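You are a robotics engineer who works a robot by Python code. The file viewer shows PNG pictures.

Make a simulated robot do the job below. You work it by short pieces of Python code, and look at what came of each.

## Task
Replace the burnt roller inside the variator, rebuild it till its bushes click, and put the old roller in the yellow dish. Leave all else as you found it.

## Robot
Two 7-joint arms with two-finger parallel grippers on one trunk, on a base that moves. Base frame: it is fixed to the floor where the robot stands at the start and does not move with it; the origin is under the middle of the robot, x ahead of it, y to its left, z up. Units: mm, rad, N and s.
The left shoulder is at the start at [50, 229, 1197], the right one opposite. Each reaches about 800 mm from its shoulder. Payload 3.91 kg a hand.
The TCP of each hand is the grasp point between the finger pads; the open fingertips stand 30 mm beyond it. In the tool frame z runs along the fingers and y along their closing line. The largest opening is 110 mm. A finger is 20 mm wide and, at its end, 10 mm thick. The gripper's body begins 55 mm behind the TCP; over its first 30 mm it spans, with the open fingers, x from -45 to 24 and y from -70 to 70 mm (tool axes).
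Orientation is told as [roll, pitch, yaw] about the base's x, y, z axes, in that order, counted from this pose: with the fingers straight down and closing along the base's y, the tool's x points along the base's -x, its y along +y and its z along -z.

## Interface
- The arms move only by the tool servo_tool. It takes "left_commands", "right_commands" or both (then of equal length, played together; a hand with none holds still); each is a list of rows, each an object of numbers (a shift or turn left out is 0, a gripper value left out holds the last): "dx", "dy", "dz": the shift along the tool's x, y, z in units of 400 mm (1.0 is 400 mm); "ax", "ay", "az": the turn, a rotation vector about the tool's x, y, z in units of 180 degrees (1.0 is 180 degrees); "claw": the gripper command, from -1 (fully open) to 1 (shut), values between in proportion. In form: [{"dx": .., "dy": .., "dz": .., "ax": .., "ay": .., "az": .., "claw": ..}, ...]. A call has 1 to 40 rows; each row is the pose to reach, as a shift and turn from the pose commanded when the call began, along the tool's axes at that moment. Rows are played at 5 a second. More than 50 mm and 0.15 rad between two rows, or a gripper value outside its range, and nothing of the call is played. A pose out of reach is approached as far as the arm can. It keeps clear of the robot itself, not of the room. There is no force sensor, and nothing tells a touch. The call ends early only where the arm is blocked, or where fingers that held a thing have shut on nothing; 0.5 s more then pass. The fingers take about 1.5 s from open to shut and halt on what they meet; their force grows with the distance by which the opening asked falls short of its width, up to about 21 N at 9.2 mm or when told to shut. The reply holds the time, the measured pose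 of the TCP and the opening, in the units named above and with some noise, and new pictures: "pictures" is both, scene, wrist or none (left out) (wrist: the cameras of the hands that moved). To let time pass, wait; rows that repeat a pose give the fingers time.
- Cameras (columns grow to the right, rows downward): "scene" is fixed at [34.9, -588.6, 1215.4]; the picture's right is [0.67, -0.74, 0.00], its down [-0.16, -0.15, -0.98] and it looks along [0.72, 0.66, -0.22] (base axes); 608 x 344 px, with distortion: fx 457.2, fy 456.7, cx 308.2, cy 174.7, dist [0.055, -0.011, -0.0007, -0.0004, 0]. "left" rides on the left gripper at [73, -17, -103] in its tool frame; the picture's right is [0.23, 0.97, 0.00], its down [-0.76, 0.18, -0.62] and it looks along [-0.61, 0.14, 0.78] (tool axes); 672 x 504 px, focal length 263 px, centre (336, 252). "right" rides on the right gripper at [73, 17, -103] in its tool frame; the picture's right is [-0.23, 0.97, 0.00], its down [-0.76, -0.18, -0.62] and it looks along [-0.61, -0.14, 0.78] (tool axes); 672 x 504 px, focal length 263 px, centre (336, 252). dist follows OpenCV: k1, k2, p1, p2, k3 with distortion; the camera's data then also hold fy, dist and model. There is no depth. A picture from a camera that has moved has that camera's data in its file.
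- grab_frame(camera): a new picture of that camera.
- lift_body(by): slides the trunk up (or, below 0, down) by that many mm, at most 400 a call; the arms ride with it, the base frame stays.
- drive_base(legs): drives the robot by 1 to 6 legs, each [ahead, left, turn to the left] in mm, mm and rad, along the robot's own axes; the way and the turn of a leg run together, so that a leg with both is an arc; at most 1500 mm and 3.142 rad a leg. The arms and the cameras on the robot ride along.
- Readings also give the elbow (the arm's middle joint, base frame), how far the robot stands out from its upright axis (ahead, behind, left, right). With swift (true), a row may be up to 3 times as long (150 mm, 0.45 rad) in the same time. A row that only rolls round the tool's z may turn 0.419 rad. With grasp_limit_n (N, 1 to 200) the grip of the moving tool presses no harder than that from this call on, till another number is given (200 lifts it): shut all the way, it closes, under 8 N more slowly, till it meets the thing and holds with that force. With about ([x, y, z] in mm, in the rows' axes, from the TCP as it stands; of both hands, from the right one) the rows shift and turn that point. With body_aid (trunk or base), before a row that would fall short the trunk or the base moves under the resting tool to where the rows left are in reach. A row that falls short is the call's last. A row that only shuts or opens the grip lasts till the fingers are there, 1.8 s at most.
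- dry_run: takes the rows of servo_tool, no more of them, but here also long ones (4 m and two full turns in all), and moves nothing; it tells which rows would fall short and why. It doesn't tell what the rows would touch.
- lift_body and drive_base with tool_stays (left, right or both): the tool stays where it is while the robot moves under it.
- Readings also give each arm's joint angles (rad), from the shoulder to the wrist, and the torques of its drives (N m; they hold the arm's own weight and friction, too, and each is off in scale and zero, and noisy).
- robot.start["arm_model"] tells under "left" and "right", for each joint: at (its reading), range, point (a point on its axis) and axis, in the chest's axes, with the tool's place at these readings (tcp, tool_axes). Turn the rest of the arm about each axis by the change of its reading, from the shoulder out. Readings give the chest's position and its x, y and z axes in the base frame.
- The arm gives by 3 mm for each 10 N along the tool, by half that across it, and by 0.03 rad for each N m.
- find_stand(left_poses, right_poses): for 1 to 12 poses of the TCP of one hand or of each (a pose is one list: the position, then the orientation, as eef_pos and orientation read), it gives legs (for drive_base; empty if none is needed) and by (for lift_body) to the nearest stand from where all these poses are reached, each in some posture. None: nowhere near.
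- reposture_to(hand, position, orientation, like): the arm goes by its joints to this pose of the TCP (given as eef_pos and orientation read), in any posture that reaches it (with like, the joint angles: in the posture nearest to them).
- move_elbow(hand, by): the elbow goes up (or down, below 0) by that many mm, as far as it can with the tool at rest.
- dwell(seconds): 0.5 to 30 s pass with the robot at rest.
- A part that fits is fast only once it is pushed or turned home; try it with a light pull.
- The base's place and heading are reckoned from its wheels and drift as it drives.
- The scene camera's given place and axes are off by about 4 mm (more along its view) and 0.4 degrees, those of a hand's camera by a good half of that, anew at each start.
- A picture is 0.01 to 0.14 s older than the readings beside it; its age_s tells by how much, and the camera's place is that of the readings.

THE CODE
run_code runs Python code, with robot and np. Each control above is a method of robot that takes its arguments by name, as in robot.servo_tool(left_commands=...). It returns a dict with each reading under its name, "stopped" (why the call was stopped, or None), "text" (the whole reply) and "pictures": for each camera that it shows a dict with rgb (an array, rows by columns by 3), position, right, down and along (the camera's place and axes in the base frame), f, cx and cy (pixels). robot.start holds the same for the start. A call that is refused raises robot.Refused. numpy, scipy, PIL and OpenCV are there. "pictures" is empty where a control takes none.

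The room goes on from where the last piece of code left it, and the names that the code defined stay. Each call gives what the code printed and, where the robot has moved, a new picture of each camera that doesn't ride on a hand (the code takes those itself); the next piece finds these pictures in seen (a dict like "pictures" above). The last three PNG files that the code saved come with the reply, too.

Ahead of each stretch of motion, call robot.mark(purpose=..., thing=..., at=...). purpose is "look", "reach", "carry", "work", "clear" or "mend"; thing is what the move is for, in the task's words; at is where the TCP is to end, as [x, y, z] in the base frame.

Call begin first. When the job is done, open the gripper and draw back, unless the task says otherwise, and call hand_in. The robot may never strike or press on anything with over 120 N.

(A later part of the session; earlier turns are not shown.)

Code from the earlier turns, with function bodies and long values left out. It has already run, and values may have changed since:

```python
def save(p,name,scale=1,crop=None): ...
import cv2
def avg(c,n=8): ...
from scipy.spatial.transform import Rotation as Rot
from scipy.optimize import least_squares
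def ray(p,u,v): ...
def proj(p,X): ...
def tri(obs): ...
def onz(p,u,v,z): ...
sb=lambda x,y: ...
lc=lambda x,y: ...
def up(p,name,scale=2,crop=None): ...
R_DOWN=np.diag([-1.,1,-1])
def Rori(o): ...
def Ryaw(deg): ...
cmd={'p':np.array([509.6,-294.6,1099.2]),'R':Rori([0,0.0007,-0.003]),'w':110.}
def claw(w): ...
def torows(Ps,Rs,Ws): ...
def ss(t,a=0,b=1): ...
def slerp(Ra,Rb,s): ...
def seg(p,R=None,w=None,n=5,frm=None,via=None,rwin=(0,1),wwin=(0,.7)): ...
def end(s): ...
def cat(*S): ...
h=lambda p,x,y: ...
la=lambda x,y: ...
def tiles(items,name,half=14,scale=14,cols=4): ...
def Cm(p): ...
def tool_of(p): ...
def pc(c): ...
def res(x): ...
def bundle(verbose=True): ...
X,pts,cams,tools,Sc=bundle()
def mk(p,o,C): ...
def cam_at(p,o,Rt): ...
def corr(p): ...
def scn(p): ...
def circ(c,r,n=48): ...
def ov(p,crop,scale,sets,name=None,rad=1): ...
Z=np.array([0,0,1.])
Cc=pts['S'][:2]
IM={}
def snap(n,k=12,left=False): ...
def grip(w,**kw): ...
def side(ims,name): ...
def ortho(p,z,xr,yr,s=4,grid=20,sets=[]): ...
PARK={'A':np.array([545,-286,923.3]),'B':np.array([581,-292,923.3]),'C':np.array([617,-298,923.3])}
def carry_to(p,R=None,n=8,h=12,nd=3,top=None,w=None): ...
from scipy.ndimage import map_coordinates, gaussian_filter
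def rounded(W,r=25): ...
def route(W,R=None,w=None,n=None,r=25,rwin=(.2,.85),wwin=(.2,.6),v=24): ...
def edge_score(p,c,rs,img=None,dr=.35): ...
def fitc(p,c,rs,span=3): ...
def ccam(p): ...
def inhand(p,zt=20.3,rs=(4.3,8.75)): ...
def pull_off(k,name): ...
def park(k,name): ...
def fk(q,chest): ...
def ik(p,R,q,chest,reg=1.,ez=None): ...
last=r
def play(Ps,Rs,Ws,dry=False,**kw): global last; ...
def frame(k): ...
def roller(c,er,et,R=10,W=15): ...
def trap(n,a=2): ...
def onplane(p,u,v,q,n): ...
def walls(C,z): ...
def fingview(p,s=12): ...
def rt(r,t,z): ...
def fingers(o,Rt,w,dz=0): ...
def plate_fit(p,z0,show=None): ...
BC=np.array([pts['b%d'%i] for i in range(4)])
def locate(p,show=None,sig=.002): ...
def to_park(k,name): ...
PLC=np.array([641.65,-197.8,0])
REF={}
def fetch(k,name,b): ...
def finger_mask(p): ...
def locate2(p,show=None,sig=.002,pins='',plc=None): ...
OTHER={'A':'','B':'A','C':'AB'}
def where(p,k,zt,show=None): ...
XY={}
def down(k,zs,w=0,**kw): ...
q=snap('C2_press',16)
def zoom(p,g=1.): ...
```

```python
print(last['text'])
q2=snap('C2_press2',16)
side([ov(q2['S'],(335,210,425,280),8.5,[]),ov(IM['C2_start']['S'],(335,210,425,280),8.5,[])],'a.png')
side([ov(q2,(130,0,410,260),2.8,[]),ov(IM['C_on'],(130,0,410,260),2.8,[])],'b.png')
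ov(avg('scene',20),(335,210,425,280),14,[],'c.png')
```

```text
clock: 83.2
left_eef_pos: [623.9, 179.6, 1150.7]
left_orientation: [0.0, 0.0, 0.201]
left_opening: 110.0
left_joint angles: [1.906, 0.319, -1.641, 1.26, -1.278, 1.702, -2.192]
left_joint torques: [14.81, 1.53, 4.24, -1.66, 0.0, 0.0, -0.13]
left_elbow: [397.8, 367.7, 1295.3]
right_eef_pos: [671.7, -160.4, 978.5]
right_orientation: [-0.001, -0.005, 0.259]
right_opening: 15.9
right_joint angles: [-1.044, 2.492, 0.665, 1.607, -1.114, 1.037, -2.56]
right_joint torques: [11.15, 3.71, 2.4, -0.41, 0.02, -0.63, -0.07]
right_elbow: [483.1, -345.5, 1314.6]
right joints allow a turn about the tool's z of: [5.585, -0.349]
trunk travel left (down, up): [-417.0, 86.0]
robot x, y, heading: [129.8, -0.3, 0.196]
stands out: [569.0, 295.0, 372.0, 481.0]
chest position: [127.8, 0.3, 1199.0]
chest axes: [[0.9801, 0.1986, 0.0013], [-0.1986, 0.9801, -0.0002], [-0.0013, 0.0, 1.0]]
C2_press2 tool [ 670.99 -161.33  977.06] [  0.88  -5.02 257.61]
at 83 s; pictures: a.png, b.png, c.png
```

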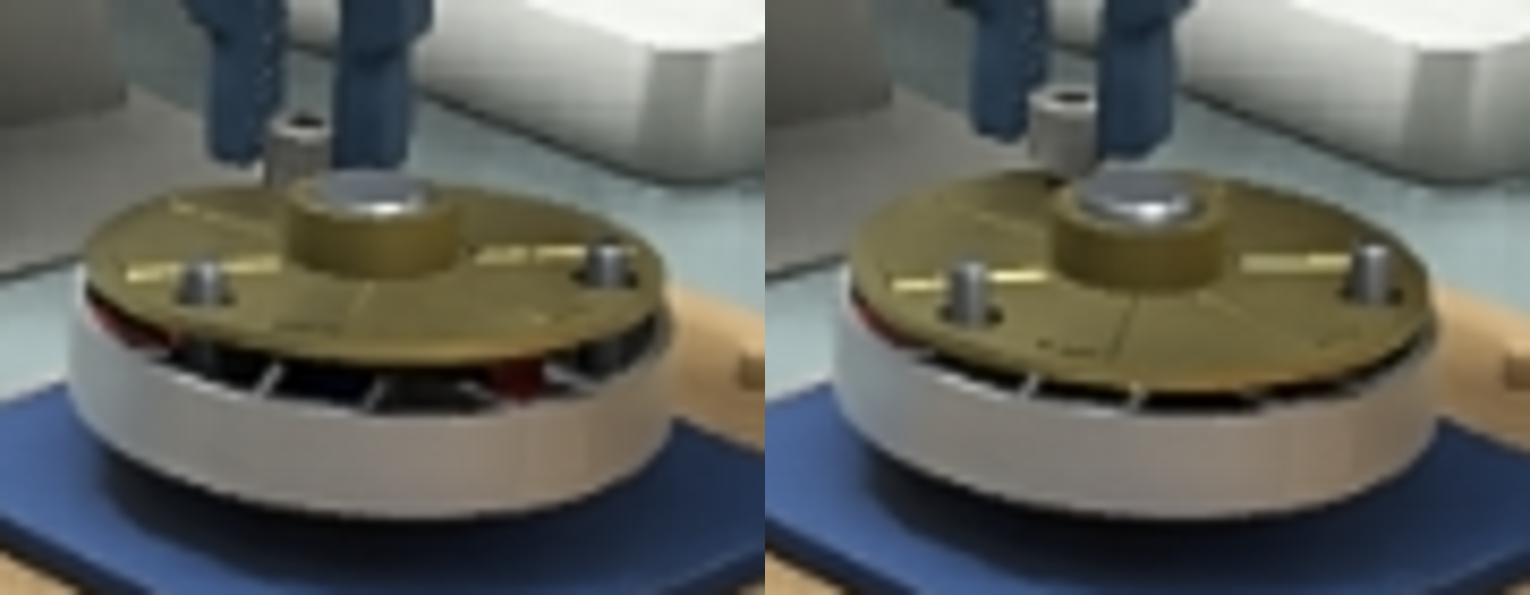

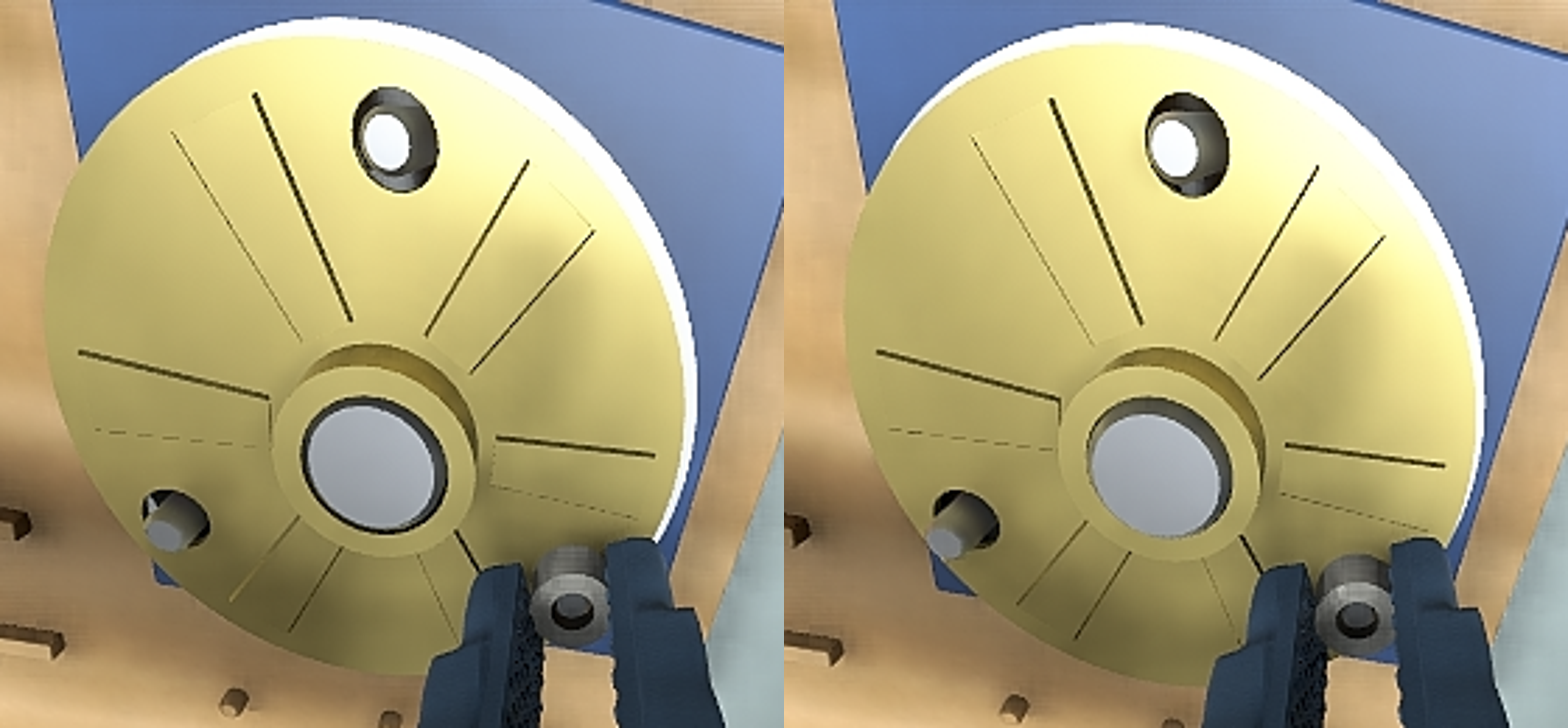

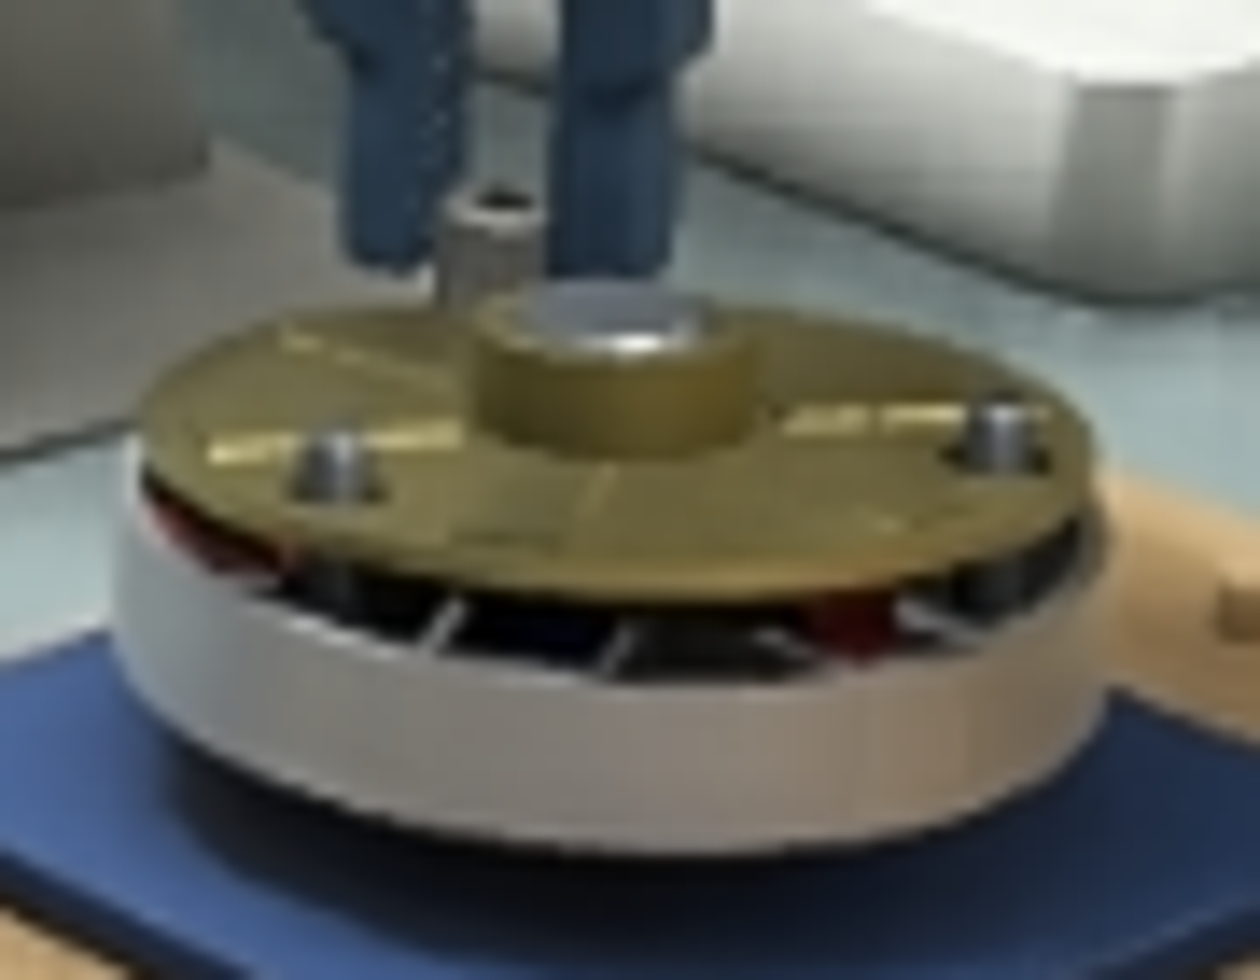

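```python
down('C',[974,977,978.5]); q=snap('C2_pull',16); d=where(q,'C',20.7)
side([zoom(IM['C2_press']),zoom(q),zoom(IM['C_on'])],'a.png')
side([ov(q['S'],(335,210,425,280),8.5,[]),ov(IM['C_on']['S'],(335,210,425,280),8.5,[])],'b.png')
```

```text
t 84.1 cmd [ 671.6 -159.8  978.5] meas [671.3, -158.5, 980.4] [0.0, -0.004, 0.262] open 15.9 tq [17.47, 3.22, 4.84, -1.34, 0.2, -0.11, -0.11] q [-1.035, 2.492, 0.665, 1.613, -1.112, 1.04, -2.56] chest z 1196.9
C2_pull tool [ 671.53 -159.15  979.94] [ -1.    -3.01 260.51]
hand [ 670.89 -161.81  979.2 ] [ -3.46 -10.5  257.81] n 76 0.18 inhand [ -1.7   0.2 -20.7] bush-seat [-0.37  0.49  2.53]
at 84 s; pictures: scene, a.png, b.png
```

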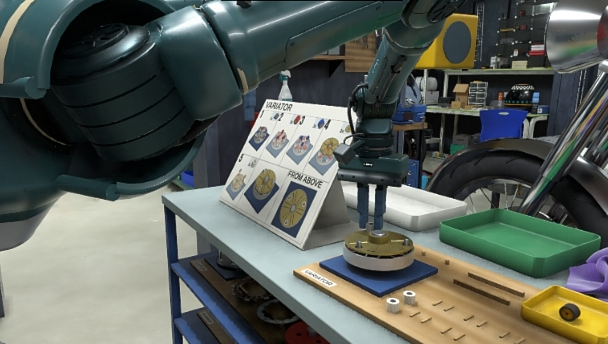

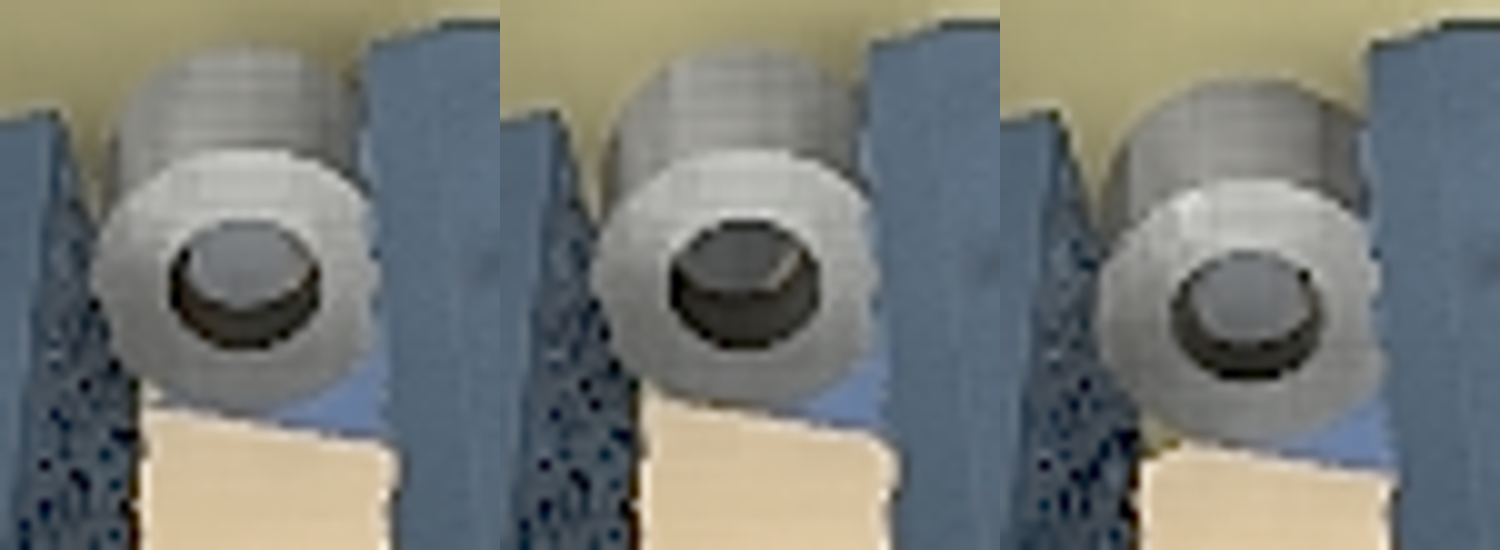

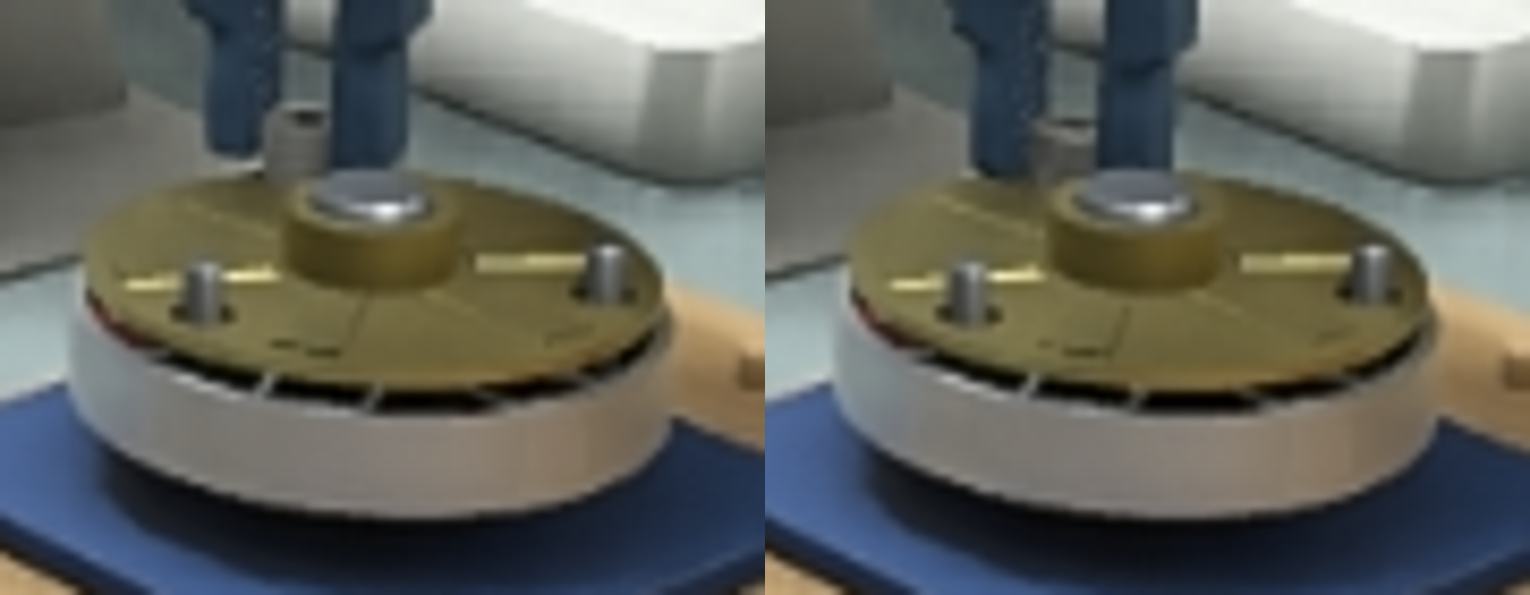

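```python
Lx=avg('left',20); Sx=scn(avg('scene',30))
up(Lx,'a.png',3,(150,60,600,340))
c=cam_at(IM['P2_over'],*locate(IM['P2_over'])[:2])
ims=[]
for k,(u,v) in {'A':(330+377/6-.5,205+576/6-.5),'B':(330+477/6-.5,205+530/6-.5)}.items():
    q=fitc(c,np.r_[PARK[k][:2]+[0,-2],906],(4.3,8.75),span=4); uv=proj(c,q)[0]
    Xb,e=tri([(c,*uv),(Sx,u,v)]); print(k,Xb,e); ims.append(Xb)
sets=[circ(ims[0],8.75),circ(ims[0]-12*Z,8.75),circ(ims[1],8.75),circ(ims[1]-12*Z,8.75)]
side([ov(Sx,(380,285,425,320),16,[]),ov(Sx,(380,285,425,320),16,sets)],'b.png')
side([ov(IM['A_up']['S'],(345,215,375,240),20,[]),ov(IM['B_up']['L'],(0,0,60,120),4,[]),ov(IM['C_up']['S'],(355,200,385,225),20,[])],'c.png')
```

```text
A [ 545.32 -286.74  905.25] [0.13 0.13]
B [ 580.24 -292.32  905.47] [0.19 0.19]
at 84 s; pictures: a.png, b.png, c.png
```

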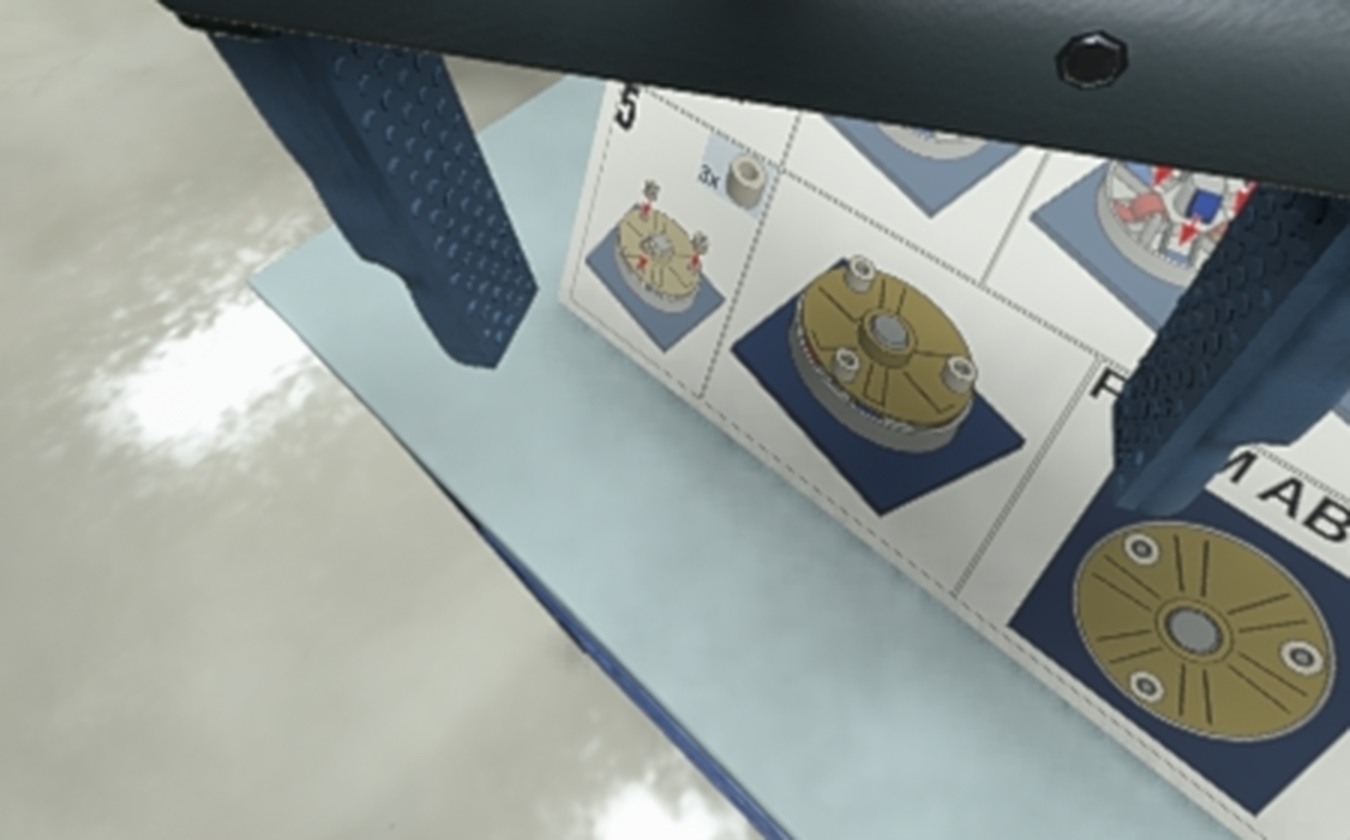

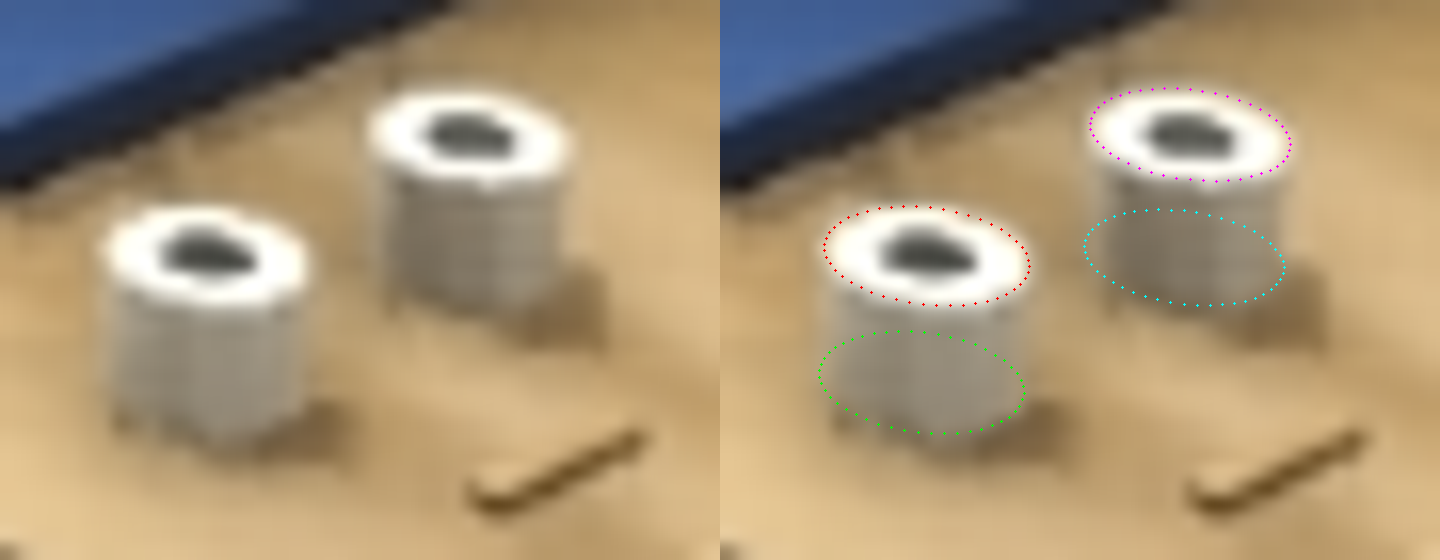

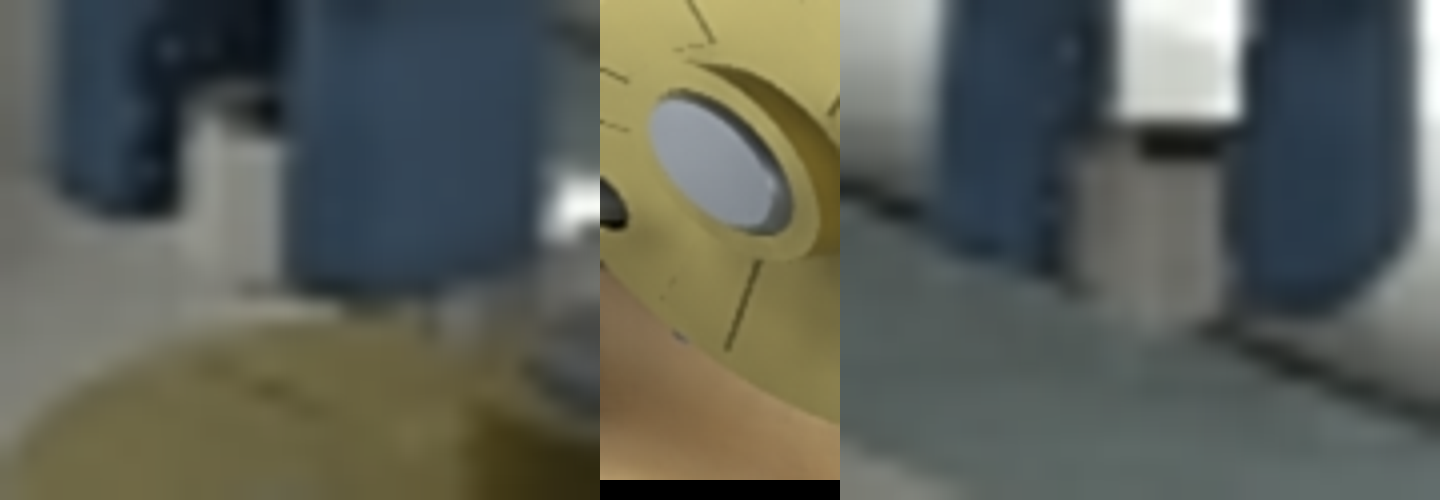

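```python
def edgefit(c,ctr,r,span=1.0,feat='gold',sign=1,arc=None,free_r=True,n=72,fm=None):
    rgb=gaussian_filter(c['rgb'].astype(float),(.4,.4,0)); img={'gold':(rgb[...,0]+rgb[...,1])/2-rgb[...,2],'lum':rgb.mean(2),'b':rgb[...,2]}[feat]
    ctr=np.array(ctr,float); r0=r
    for it in range(3):
        E=[];Wt=[]
        for a in np.linspace(0,2*np.pi,n,endpoint=False):
            if arc and abs((np.degrees(a)-arc[0]+180)%360-180)>arc[1]: continue
            e=np.array([np.cos(a),np.sin(a),0]); k=np.arange(r-span,r+span,.04); uv=proj(c,ctr+np.outer(k,e))
            if uv.min()<2 or uv[:,0].max()>669 or uv[:,1].max()>501: continue
            if fm is not None and fm[int(uv[0,1]),int(uv[0,0])]: continue
            g=sign*np.gradient(map_coordinates(img,[uv[:,1],uv[:,0]],order=3,prefilter=False)); j=np.argmax(g)
            if 0<j<len(k)-1: E.append(ctr[:2]+k[j]*e[:2]); Wt.append(g[j])
        E=np.array(E);Wt=np.array(Wt); E=E[Wt>.35*np.percentile(Wt,80)]
        so=least_squares(lambda x:np.r_[np.linalg.norm(E-x[:2],axis=1),(x[2]-r0)*(0.01 if free_r else 300)]/.08,np.r_[ctr[:2],r],loss='cauchy' if it else 'soft_l1')
        ctr[:2]=so.x[:2]; r=so.x[2]
    return ctr,r,len(E)
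def survey(n,ks,pins=''):
    p=IM[n]; c=cam_at(p,*locate2(p,pins=pins,sig=.001)[:2]); out=[n]
    for k in ks:
        pt=edgefit(c,pts[k]-2*Z,3,.8,'b',-1); hl=edgefit(c,pts[k]-12*Z,6.1,1.)
        print(n,k,'pin',pt[0][:2]-pts[k][:2],round(pt[1],2),pt[2],'hole',hl[0][:2]-pts[k][:2],round(hl[1],2),hl[2])
    st=edgefit(c,pts['S'],10.6,.8,'b',-1); hb=edgefit(c,np.r_[Cc,955],12.6,1.); print(n,'shaft',st[0][:2]-Cc,round(st[1],2),'bore',hb[0][:2]-Cc,round(hb[1],2))
    return c
cs={n:survey(n,ks,'A') for n,ks in [('C_on','AB'),('C_up','ABC'),('P_hov','A'),('P2_rel','A'),('C2_over','AB'),('C2_start','AB'),('C2_pull','AB')]}
def gam(c,g=.6): return dict(c,rgb=(255*(c['rgb']/255.)**g).astype(np.uint8))
x,y=pts['C'][:2]
side([ortho(gam(cs[n]),944,(x-12,x+16),(y-12,y+12),20,grid=0,sets=[circ(pts['C'],6.1,30)]) for n in ('C_up','C2_over','C2_start')],'a.png')
x,y=pts['A'][:2]
side([ortho(gam(cs[n]),944,(x-10,x+10),(y-10,y+10),24,grid=0,sets=[circ(pts['A'],6.1,30)]) for n in ('C_on','C2_start','C2_pull')],'b.png')
x,y=pts['B'][:2]
side([ortho(gam(cs[n]),944,(x-10,x+10),(y-10,y+10),24,grid=0,sets=[circ(pts['B'],6.1,30)]) for n in ('C_on','C2_start','C2_pull')],'c.png')
```

```text
C_on A pin [-1.01 -3.24] 3.0 16 hole [0.78 1.6 ] 6.1 23
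C_on B pin [ 1.87 -2.25] 3.0 23 hole [-10.74  -5.65] 6.1 25
C_on shaft [-13.82  16.97] 10.6 bore [ 1.03 23.07] 12.6
C_up A pin [-3.82  2.27] 3.0 21 hole [-1.71  1.89] 6.1 13
C_up B pin [3.1  0.63] 3.0 14 hole [-11.04  -4.02] 6.1 21
C_up C pin [-2.54 -6.88] 3.0 32 hole [-9.69 -4.05] 6.1 12
C_up shaft [ 16.3  -10.23] 10.6 bore [-16.03 -10.28] 12.6
P_hov A pin [-1.82 -2.6 ] 3.0 17 hole [1.79 1.64] 6.1 18
P_hov shaft [-10.71  16.89] 10.6 bore [-17.07   1.3 ] 12.6
P2_rel A pin [3.58 4.54] 3.0 36 hole [-5.01  6.94] 6.1 21
P2_rel shaft [-9.13  8.81] 10.6 bore [ 10.58 -19.33] 12.6
C2_over A pin [3.74 2.69] 3.0 33 hole [6.53 7.37] 6.1 17
C2_over B pin [ 1.66 -1.58] 3.0 12 hole [-11.82  -2.86] 6.1 35
C2_over shaft [ 8.93 13.45] 10.6 bore [ 2.94 22.41] 12.6
C2_start A pin [-0.57 -3.48] 3.0 17 hole [3.24 4.92] 6.1 11
C2_start B pin [-2.96 -4.31] 3.0 21 hole [ 1.7  11.09] 6.1 23
C2_start shaft [ 1.71 19.91] 10.6 bore [-8.92 21.25] 12.6
C2_pull A pin [-2.89  0.91] 3.0 16 hole [-0.1   1.33] 6.1 25
C2_pull B pin [-3.53 -0.82] 3.0 19 hole [ 1.55 11.01] 6.1 22
C2_pull shaft [-21.58  -2.5 ] 10.6 bore [0.02 0.01] 12.6
at 84 s; pictures: a.png, b.png, c.png
```

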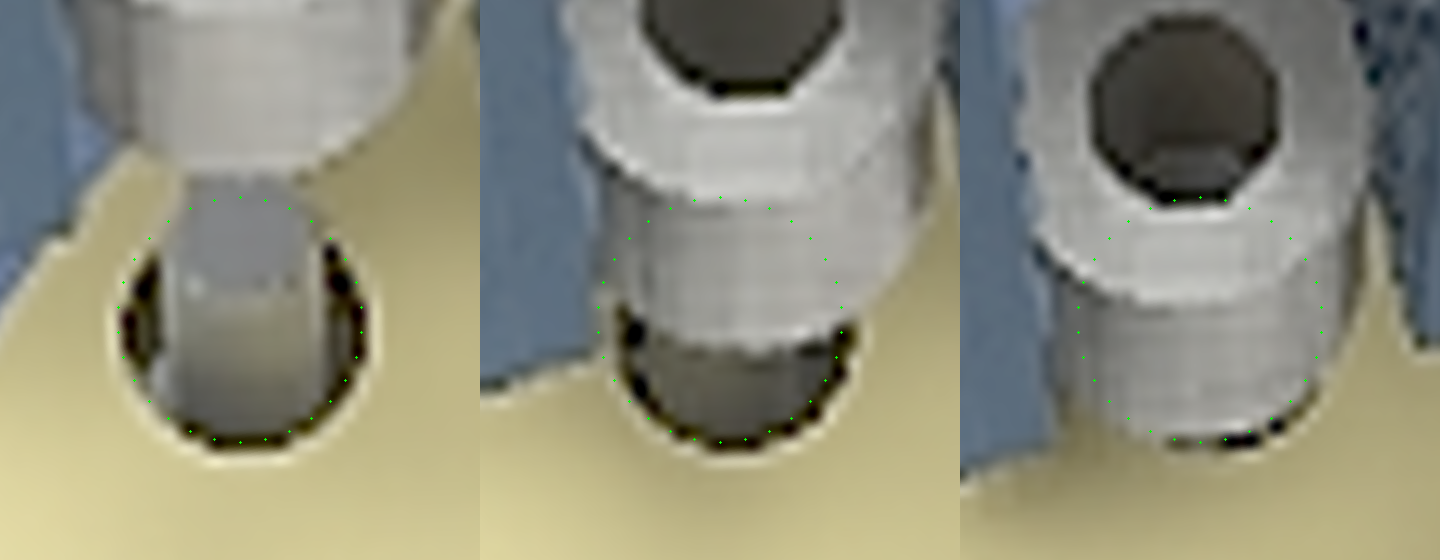

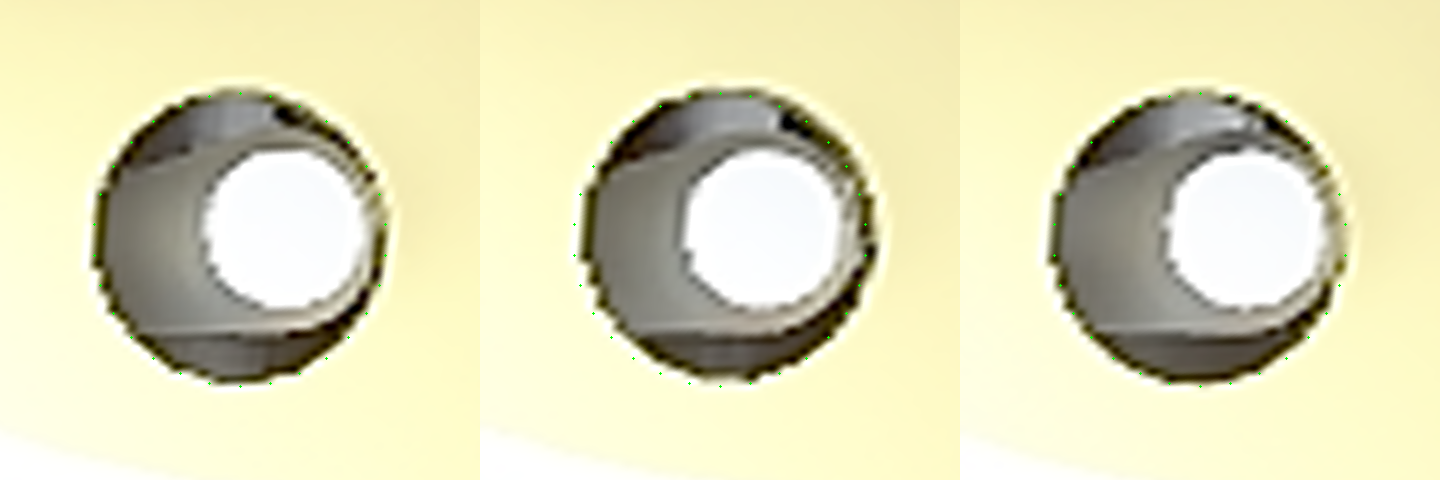

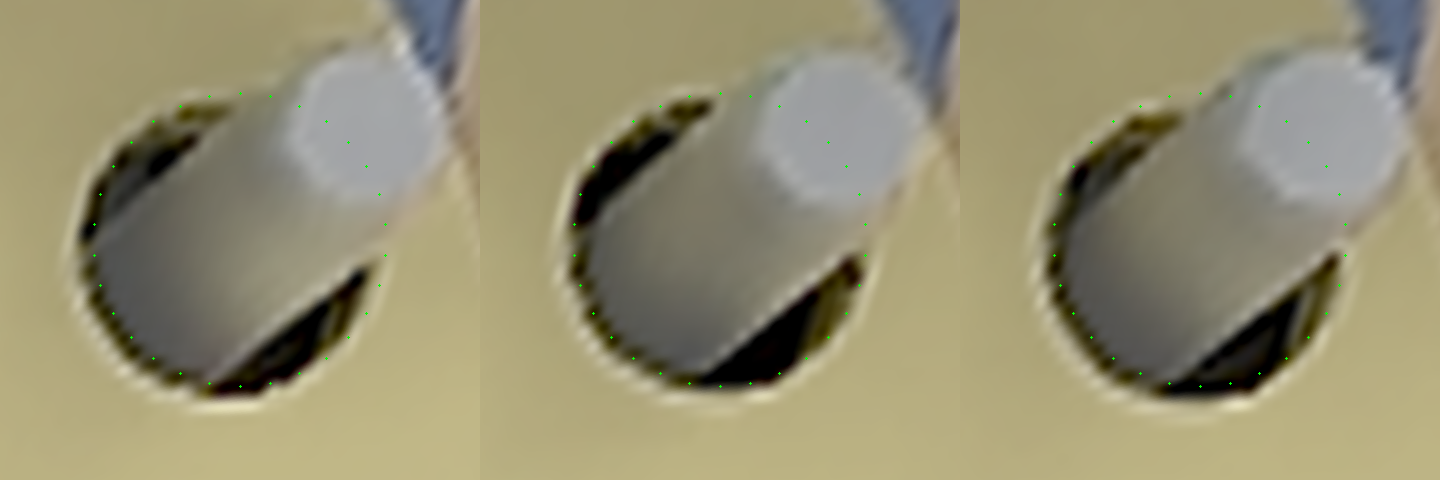

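```python
def edgefit(c,ctr,r,span=1.0,feat='gold',sign=1,arc=None,free_r=True,n=72,fm=None):
    rgb=gaussian_filter(c['rgb'].astype(float),(.4,.4,0)); img={'gold':(rgb[...,0]+rgb[...,1])/2-rgb[...,2],'lum':rgb.mean(2),'b':rgb[...,2]}[feat]
    ctr=np.array(ctr,float); r0=r
    for it in range(3):
        E=[];Wt=[]
        for a in np.linspace(0,2*np.pi,n,endpoint=False):
            if arc and abs((np.degrees(a)-arc[0]+180)%360-180)>arc[1]: continue
            e=np.array([np.cos(a),np.sin(a),0]); k=np.arange(r-span,r+span,.04); uv=proj(c,ctr+np.outer(k,e))
            if uv.min()<2 or uv[:,0].max()>669 or uv[:,1].max()>501: continue
            g=sign*np.gradient(map_coordinates(img,[uv[:,1],uv[:,0]],order=3,prefilter=False)); j=np.argmax(g)
            if 0<j<len(k)-1: E.append(ctr[:2]+k[j]*e[:2]); Wt.append(g[j])
        E=np.array(E);Wt=np.array(Wt); E=E[Wt>.35*np.percentile(Wt,80)]
        so=least_squares(lambda x:np.r_[np.linalg.norm(E-ctr[:2]-x[:2],axis=1)-x[2],(x[2]-r0)*(0.01 if free_r else 30)]/.08,np.r_[0,0,r],loss='cauchy' if it else 'soft_l1')
        ctr[:2]+=so.x[:2]; r=so.x[2]
    return ctr,r,len(E)
def survey(n,ks,pins=''):
    p=IM[n]; c=cam_at(p,*locate2(p,pins=pins,sig=.001)[:2])
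    for k in ks:
        pt=edgefit(c,pts[k]-2*Z,3,.8,'b',-1); hl=edgefit(c,pts[k]-12*Z,6.1,1.)
        print(n,k,'pin',pt[0][:2]-pts[k][:2],round(pt[1],2),pt[2],'hole',hl[0][:2]-pts[k][:2],round(hl[1],2),hl[2],'diff',(hl[0]-pt[0])[:2])
    st=edgefit(c,pts['S'],10.6,.8,'b',-1); hb=edgefit(c,np.r_[Cc,955],12.6,1.); print(n,'shaft',st[0][:2]-Cc,round(st[1],2),'bore',hb[0][:2]-Cc,round(hb[1],2),'diff',(hb[0]-st[0])[:2])
    return c
cs={n:survey(n,ks,'A') for n,ks in [('C_on','AB'),('C_up','ABC'),('P_hov','A'),('P2_rel','A'),('C2_over','AB'),('C2_start','AB'),('C2_pull','AB')]}
for n,dz in [('C_hov',0),('C_pre',0),('C_on',0),('C2_press',0),('C2_pull',2.)]:
    p=IM[n]; c=cam_at(p,*locate2(p,pins='A',sig=.001)[:2])
    bo=edgefit(c,pts['C']+dz*Z,4.3,.9,'lum',1); ou=edgefit(c,pts['C']+dz*Z,8.75,.9,'gold',1)
    pt=edgefit(c,pts['C']-2*Z,3,.7,'lum',-1,arc=(0,100),free_r=False)
    print(n,'bush bore',bo[0][:2]-pts['C'][:2],round(bo[1],2),'pin',pt[0][:2]-pts['C'][:2],'diff',(bo[0]-pt[0])[:2])
```

```text
C_on A pin [0.1  0.07] 3.04 72 hole [-0.08  0.22] 6.21 72 diff [-0.18  0.14]
C_on B pin [-0.44  0.52] 3.02 68 hole [-0.42  0.65] 6.05 51 diff [0.02 0.13]
C_on shaft [-0.06  0.02] 10.51 bore [-0.   -0.06] 12.34 diff [ 0.06 -0.08]
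C_up A pin [0.15 0.04] 3.05 71 hole [0.49 0.02] 6.23 72 diff [ 0.34 -0.01]
C_up B pin [-0.32  0.5 ] 3.0 72 hole [-0.3   0.45] 6.08 59 diff [ 0.03 -0.05]
C_up C pin [0.61 0.26] 3.24 44 hole [-0.51 -0.25] 6.12 59 diff [-1.11 -0.51]
C_up shaft [-0.06  0.01] 10.49 bore [-0.08 -0.01] 12.26 diff [-0.02 -0.03]
P_hov A pin [0.15 0.07] 2.99 72 hole [0.08 0.07] 6.1 72 diff [-0.07 -0.  ]
P_hov shaft [ 0.23 -0.14] 10.71 bore [ 0.12 -0.03] 12.32 diff [-0.11  0.11]
P2_rel A pin [0.1  0.07] 3.01 67 hole [ 0.1  -0.35] 6.04 72 diff [ 0.   -0.41]
P2_rel shaft [-0.11  0.09] 10.4 bore [ 0.2 -0.5] 12.38 diff [ 0.32 -0.59]
C2_over A pin [0.16 0.06] 3.03 72 hole [ 0.03 -0.29] 6.26 72 diff [-0.13 -0.35]
C2_over B pin [-0.31  0.63] 2.99 68 hole [-0.31  0.12] 6.08 54 diff [ 0.   -0.52]
C2_over shaft [-0.03  0.04] 10.52 bore [ 0.04 -0.48] 12.3 diff [ 0.07 -0.52]
C2_start A pin [0.15 0.14] 3.03 72 hole [ 0.08 -0.09] 6.21 72 diff [-0.08 -0.23]
C2_start B pin [-0.26  0.62] 3.04 70 hole [-0.21  0.22] 6.11 54 diff [ 0.06 -0.4 ]
C2_start shaft [-0.05  0.09] 10.51 bore [ 0.04 -0.43] 12.33 diff [ 0.08 -0.52]
C2_pull A pin [0.11 0.08] 3.02 72 hole [-0.05  0.59] 6.09 72 diff [-0.17  0.52]
C2_pull B pin [-0.36  0.52] 3.06 72 hole [-0.63  0.35] 6.06 54 diff [-0.27 -0.17]
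C2_pull shaft [-0.09  0.06] 10.49 bore [-0.12 -0.15] 12.36 diff [-0.03 -0.21]
C_hov bush bore [-0.34 -0.11] 4.26 pin [-0.46 -0.22] diff [0.12 0.11]
C_pre bush bore [-0.36 -0.1 ] 4.26 pin [-0.46 -0.52] diff [0.09 0.42]
C_on bush bore [-0.42 -0.11] 4.25 pin [-0.44 -0.13] diff [0.01 0.02]
C2_press bush bore [-0.24 -0.  ] 4.26 pin [-0.53 -0.11] diff [0.29 0.11]
C2_pull bush bore [-0.44  0.49] 4.23 pin [-0.39  0.52] diff [-0.04 -0.03]
at 84 s; pictures: none, as the robot has not moved
```

```python
robot.mark(purpose='mend',thing='third bush',at=[*XY['C'],976])
XY['C']=XY['C']+[.2,-.75]
down('C',[982,988,991]); q=snap('C3_over',16)
c=survey('C3_over','AB','A')
for n,cc in [('C_up',cs['C_up']),('C2_over',cs['C2_over']),('C3_over',c)]:
    hl=edgefit(cc,pts['C']-12*Z+[-.4,-.4,0],6.1,1.,arc=(185,75),free_r=False); print(n,'hole C',hl[0][:2]-pts['C'][:2],hl[2])
down('C',[988,983.5,980.3,979.2]); q=snap('C3_start',16)
def bushpos(n,k,zt):
    p=IM[n]; o,Rt,_,_=locate2(p,pins=OTHER[k],sig=.001); c=cam_at(p,o,Rt)
    bo=edgefit(c,np.r_[pts[k][:2],o[2]-zt],4.3,1.1,'lum',1); print(n,'hand',o,'bush',bo[0]-pts[k],round(bo[1],2)); return bo[0]-pts[k]
for n in ['C_on','C2_press','C2_pull','C3_start']: bushpos(n,'C',20.7 if n!='C_on' else 19.)
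side([zoom(IM['C2_pull']),zoom(q),zoom(IM['C_on'])],'a.png')
side([ov(q['S'],(335,210,425,280),8.5,[]),ov(IM['C3_over']['S'],(335,200,425,270),8.5,[])],'b.png')
```

```text
t 85.0 cmd [ 671.8  -160.55  991.  ] meas [671.5, -159.9, 992.7] [0.0, -0.005, 0.262] open 15.9 tq [17.3, 3.11, 5.0, -1.77, 0.14, 0.13, -0.1] q [-1.011, 2.485, 0.67, 1.618, -1.1, 1.065, -2.567] chest z 1197.0
C3_over tool [ 671.09 -159.93  991.96] [  3.61  -5.74 258.99]
C3_over A pin [0.12 0.05] 3.05 70 hole [-0.21  0.13] 6.26 69 diff [-0.33  0.08]
C3_over B pin [-0.4   0.57] 2.99 70 hole [-0.72  0.35] 6.08 52 diff [-0.32 -0.22]
C3_over shaft [-0.1   0.04] 10.48 bore [-0.22 -0.24] 12.34 diff [-0.12 -0.28]
C_up hole C [-0.54 -0.24] 31
C2_over hole C [-0.5 -0.7] 31
C3_over hole C [-0.53 -0.44] 31
t 86.1 cmd [ 671.8  -160.55  979.2 ] meas [670.6, -159.4, 980.2] [0.0, -0.004, 0.26] open 15.9 tq [16.91, 4.08, 4.75, -1.69, 0.01, 0.01, -0.04] q [-1.033, 2.491, 0.663, 1.614, -1.11, 1.04, -2.562] chest z 1197.0
C3_start tool [ 670.27 -158.25  980.7 ] [  1.23  -2.98 260.29]
C_on hand [ 670.35 -162.71  975.  ] bush [-0.45 -0.11  0.05] 4.24
C2_press hand [ 671.19 -162.38  977.13] bush [-0.54 -0.01  0.48] 4.25
C2_pull hand [ 671.   -161.84  979.01] bush [-0.66  0.49  2.36] 4.22
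C3_start hand [ 670.79 -161.97  979.9 ] bush [-0.84  0.4   3.25] 4.22
at 86 s; pictures: scene, a.png, b.png
```

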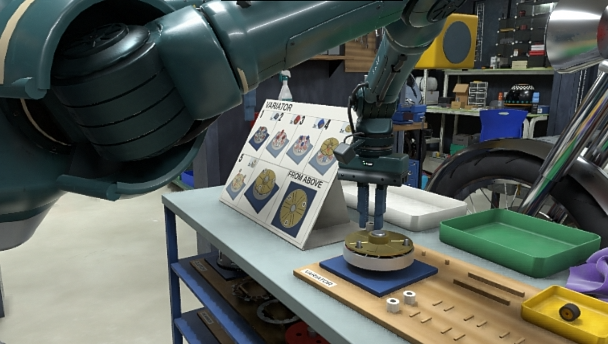

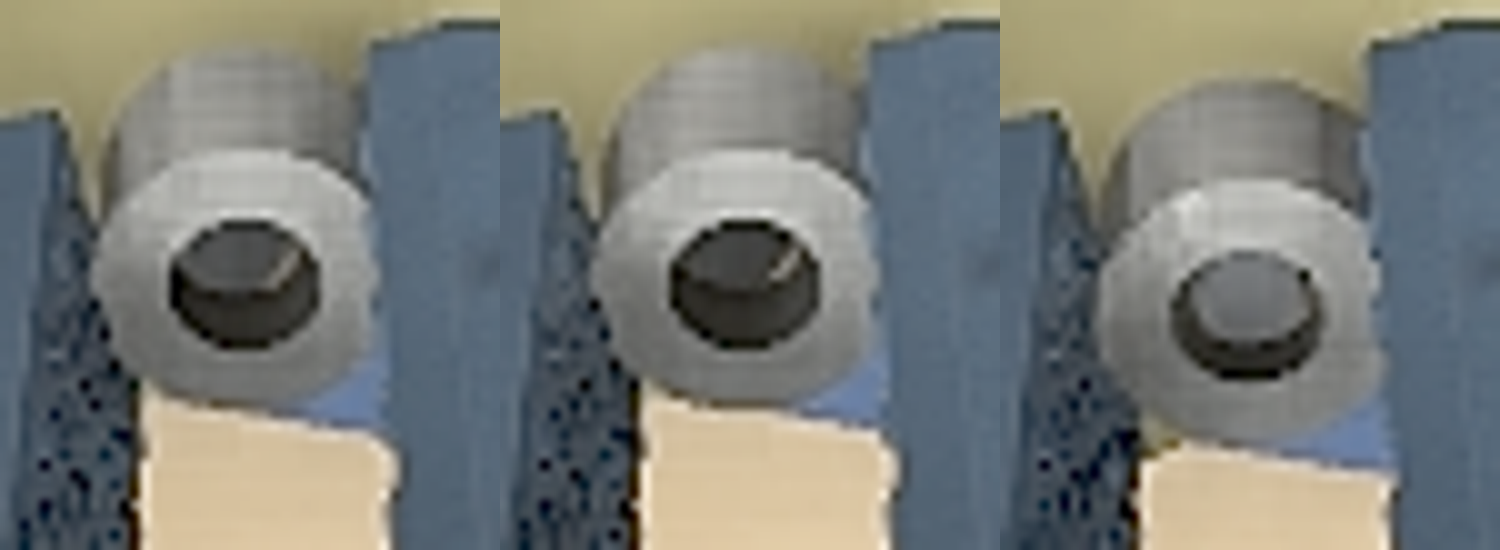

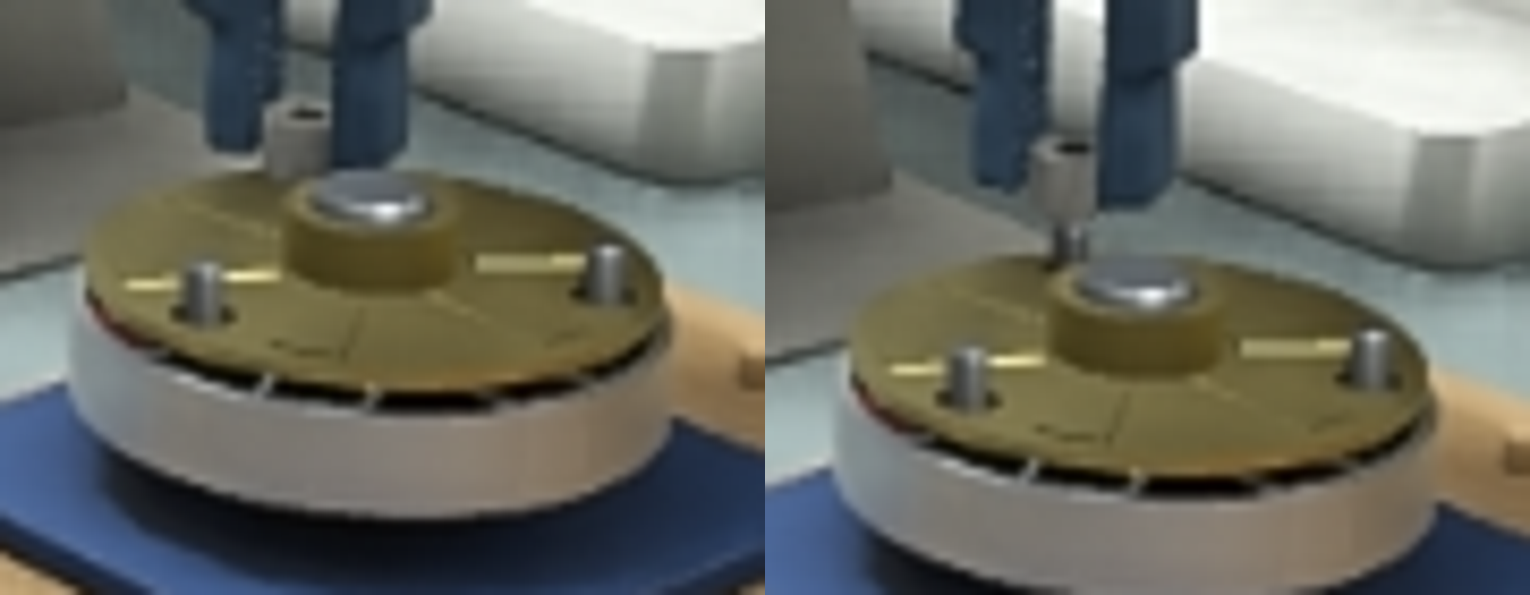

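```python
XY['C']=XY['C']+[.4,-.85]
down('C',[978.9]); q=snap('C3_trim',16); bushpos('C3_trim','C',20.7)
```

```text
t 86.6 cmd [ 672.2 -161.4  978.9] meas [671.2, -160.5, 982.0] [0.0, -0.004, 0.262] open 15.9 tq [16.84, 2.89, 5.01, -1.9, 0.05, 0.1, -0.09] q [-1.033, 2.489, 0.663, 1.613, -1.108, 1.042, -2.566] chest z 1197.0
C3_trim tool [ 672.07 -160.38  980.96] [ -0.51  -3.47 259.36]
C3_trim hand [ 671.39 -162.66  979.99] bush [-0.25 -0.3   3.34] 4.22
at 87 s; pictures: scene
```

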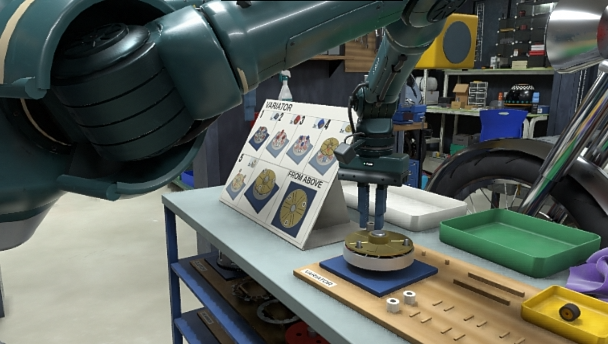

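```python
robot.mark(purpose='work',thing='third bush',at=[*XY['C'],976])
down('C',[977.5,976,974.6]); q=snap('C3_seat',16); bushpos('C3_seat','C',20.7)
side([zoom(IM['C2_press']),zoom(q),zoom(IM['C_on'])],'a.png')
side([ov(q['S'],(335,210,425,280),8.5,[]),ov(IM['C_on']['S'],(335,210,425,280),8.5,[])],'b.png')
```

```text
t 87.4 cmd [ 672.2 -161.4  974.6] meas [671.7, -160.2, 978.6] [0.0, -0.004, 0.26] open 15.9 tq [14.89, 3.8, 3.64, -2.03, -0.27, -0.11, -0.11] q [-1.04, 2.491, 0.661, 1.611, -1.112, 1.035, -2.564] chest z 1197.1
C3_seat tool [ 671.47 -160.95  978.07] [  1.04  -3.85 258.91]
C3_seat hand [ 670.96 -162.49  977.15] bush [-0.73 -0.11  0.5 ] 4.25
at 87 s; pictures: scene, a.png, b.png
```

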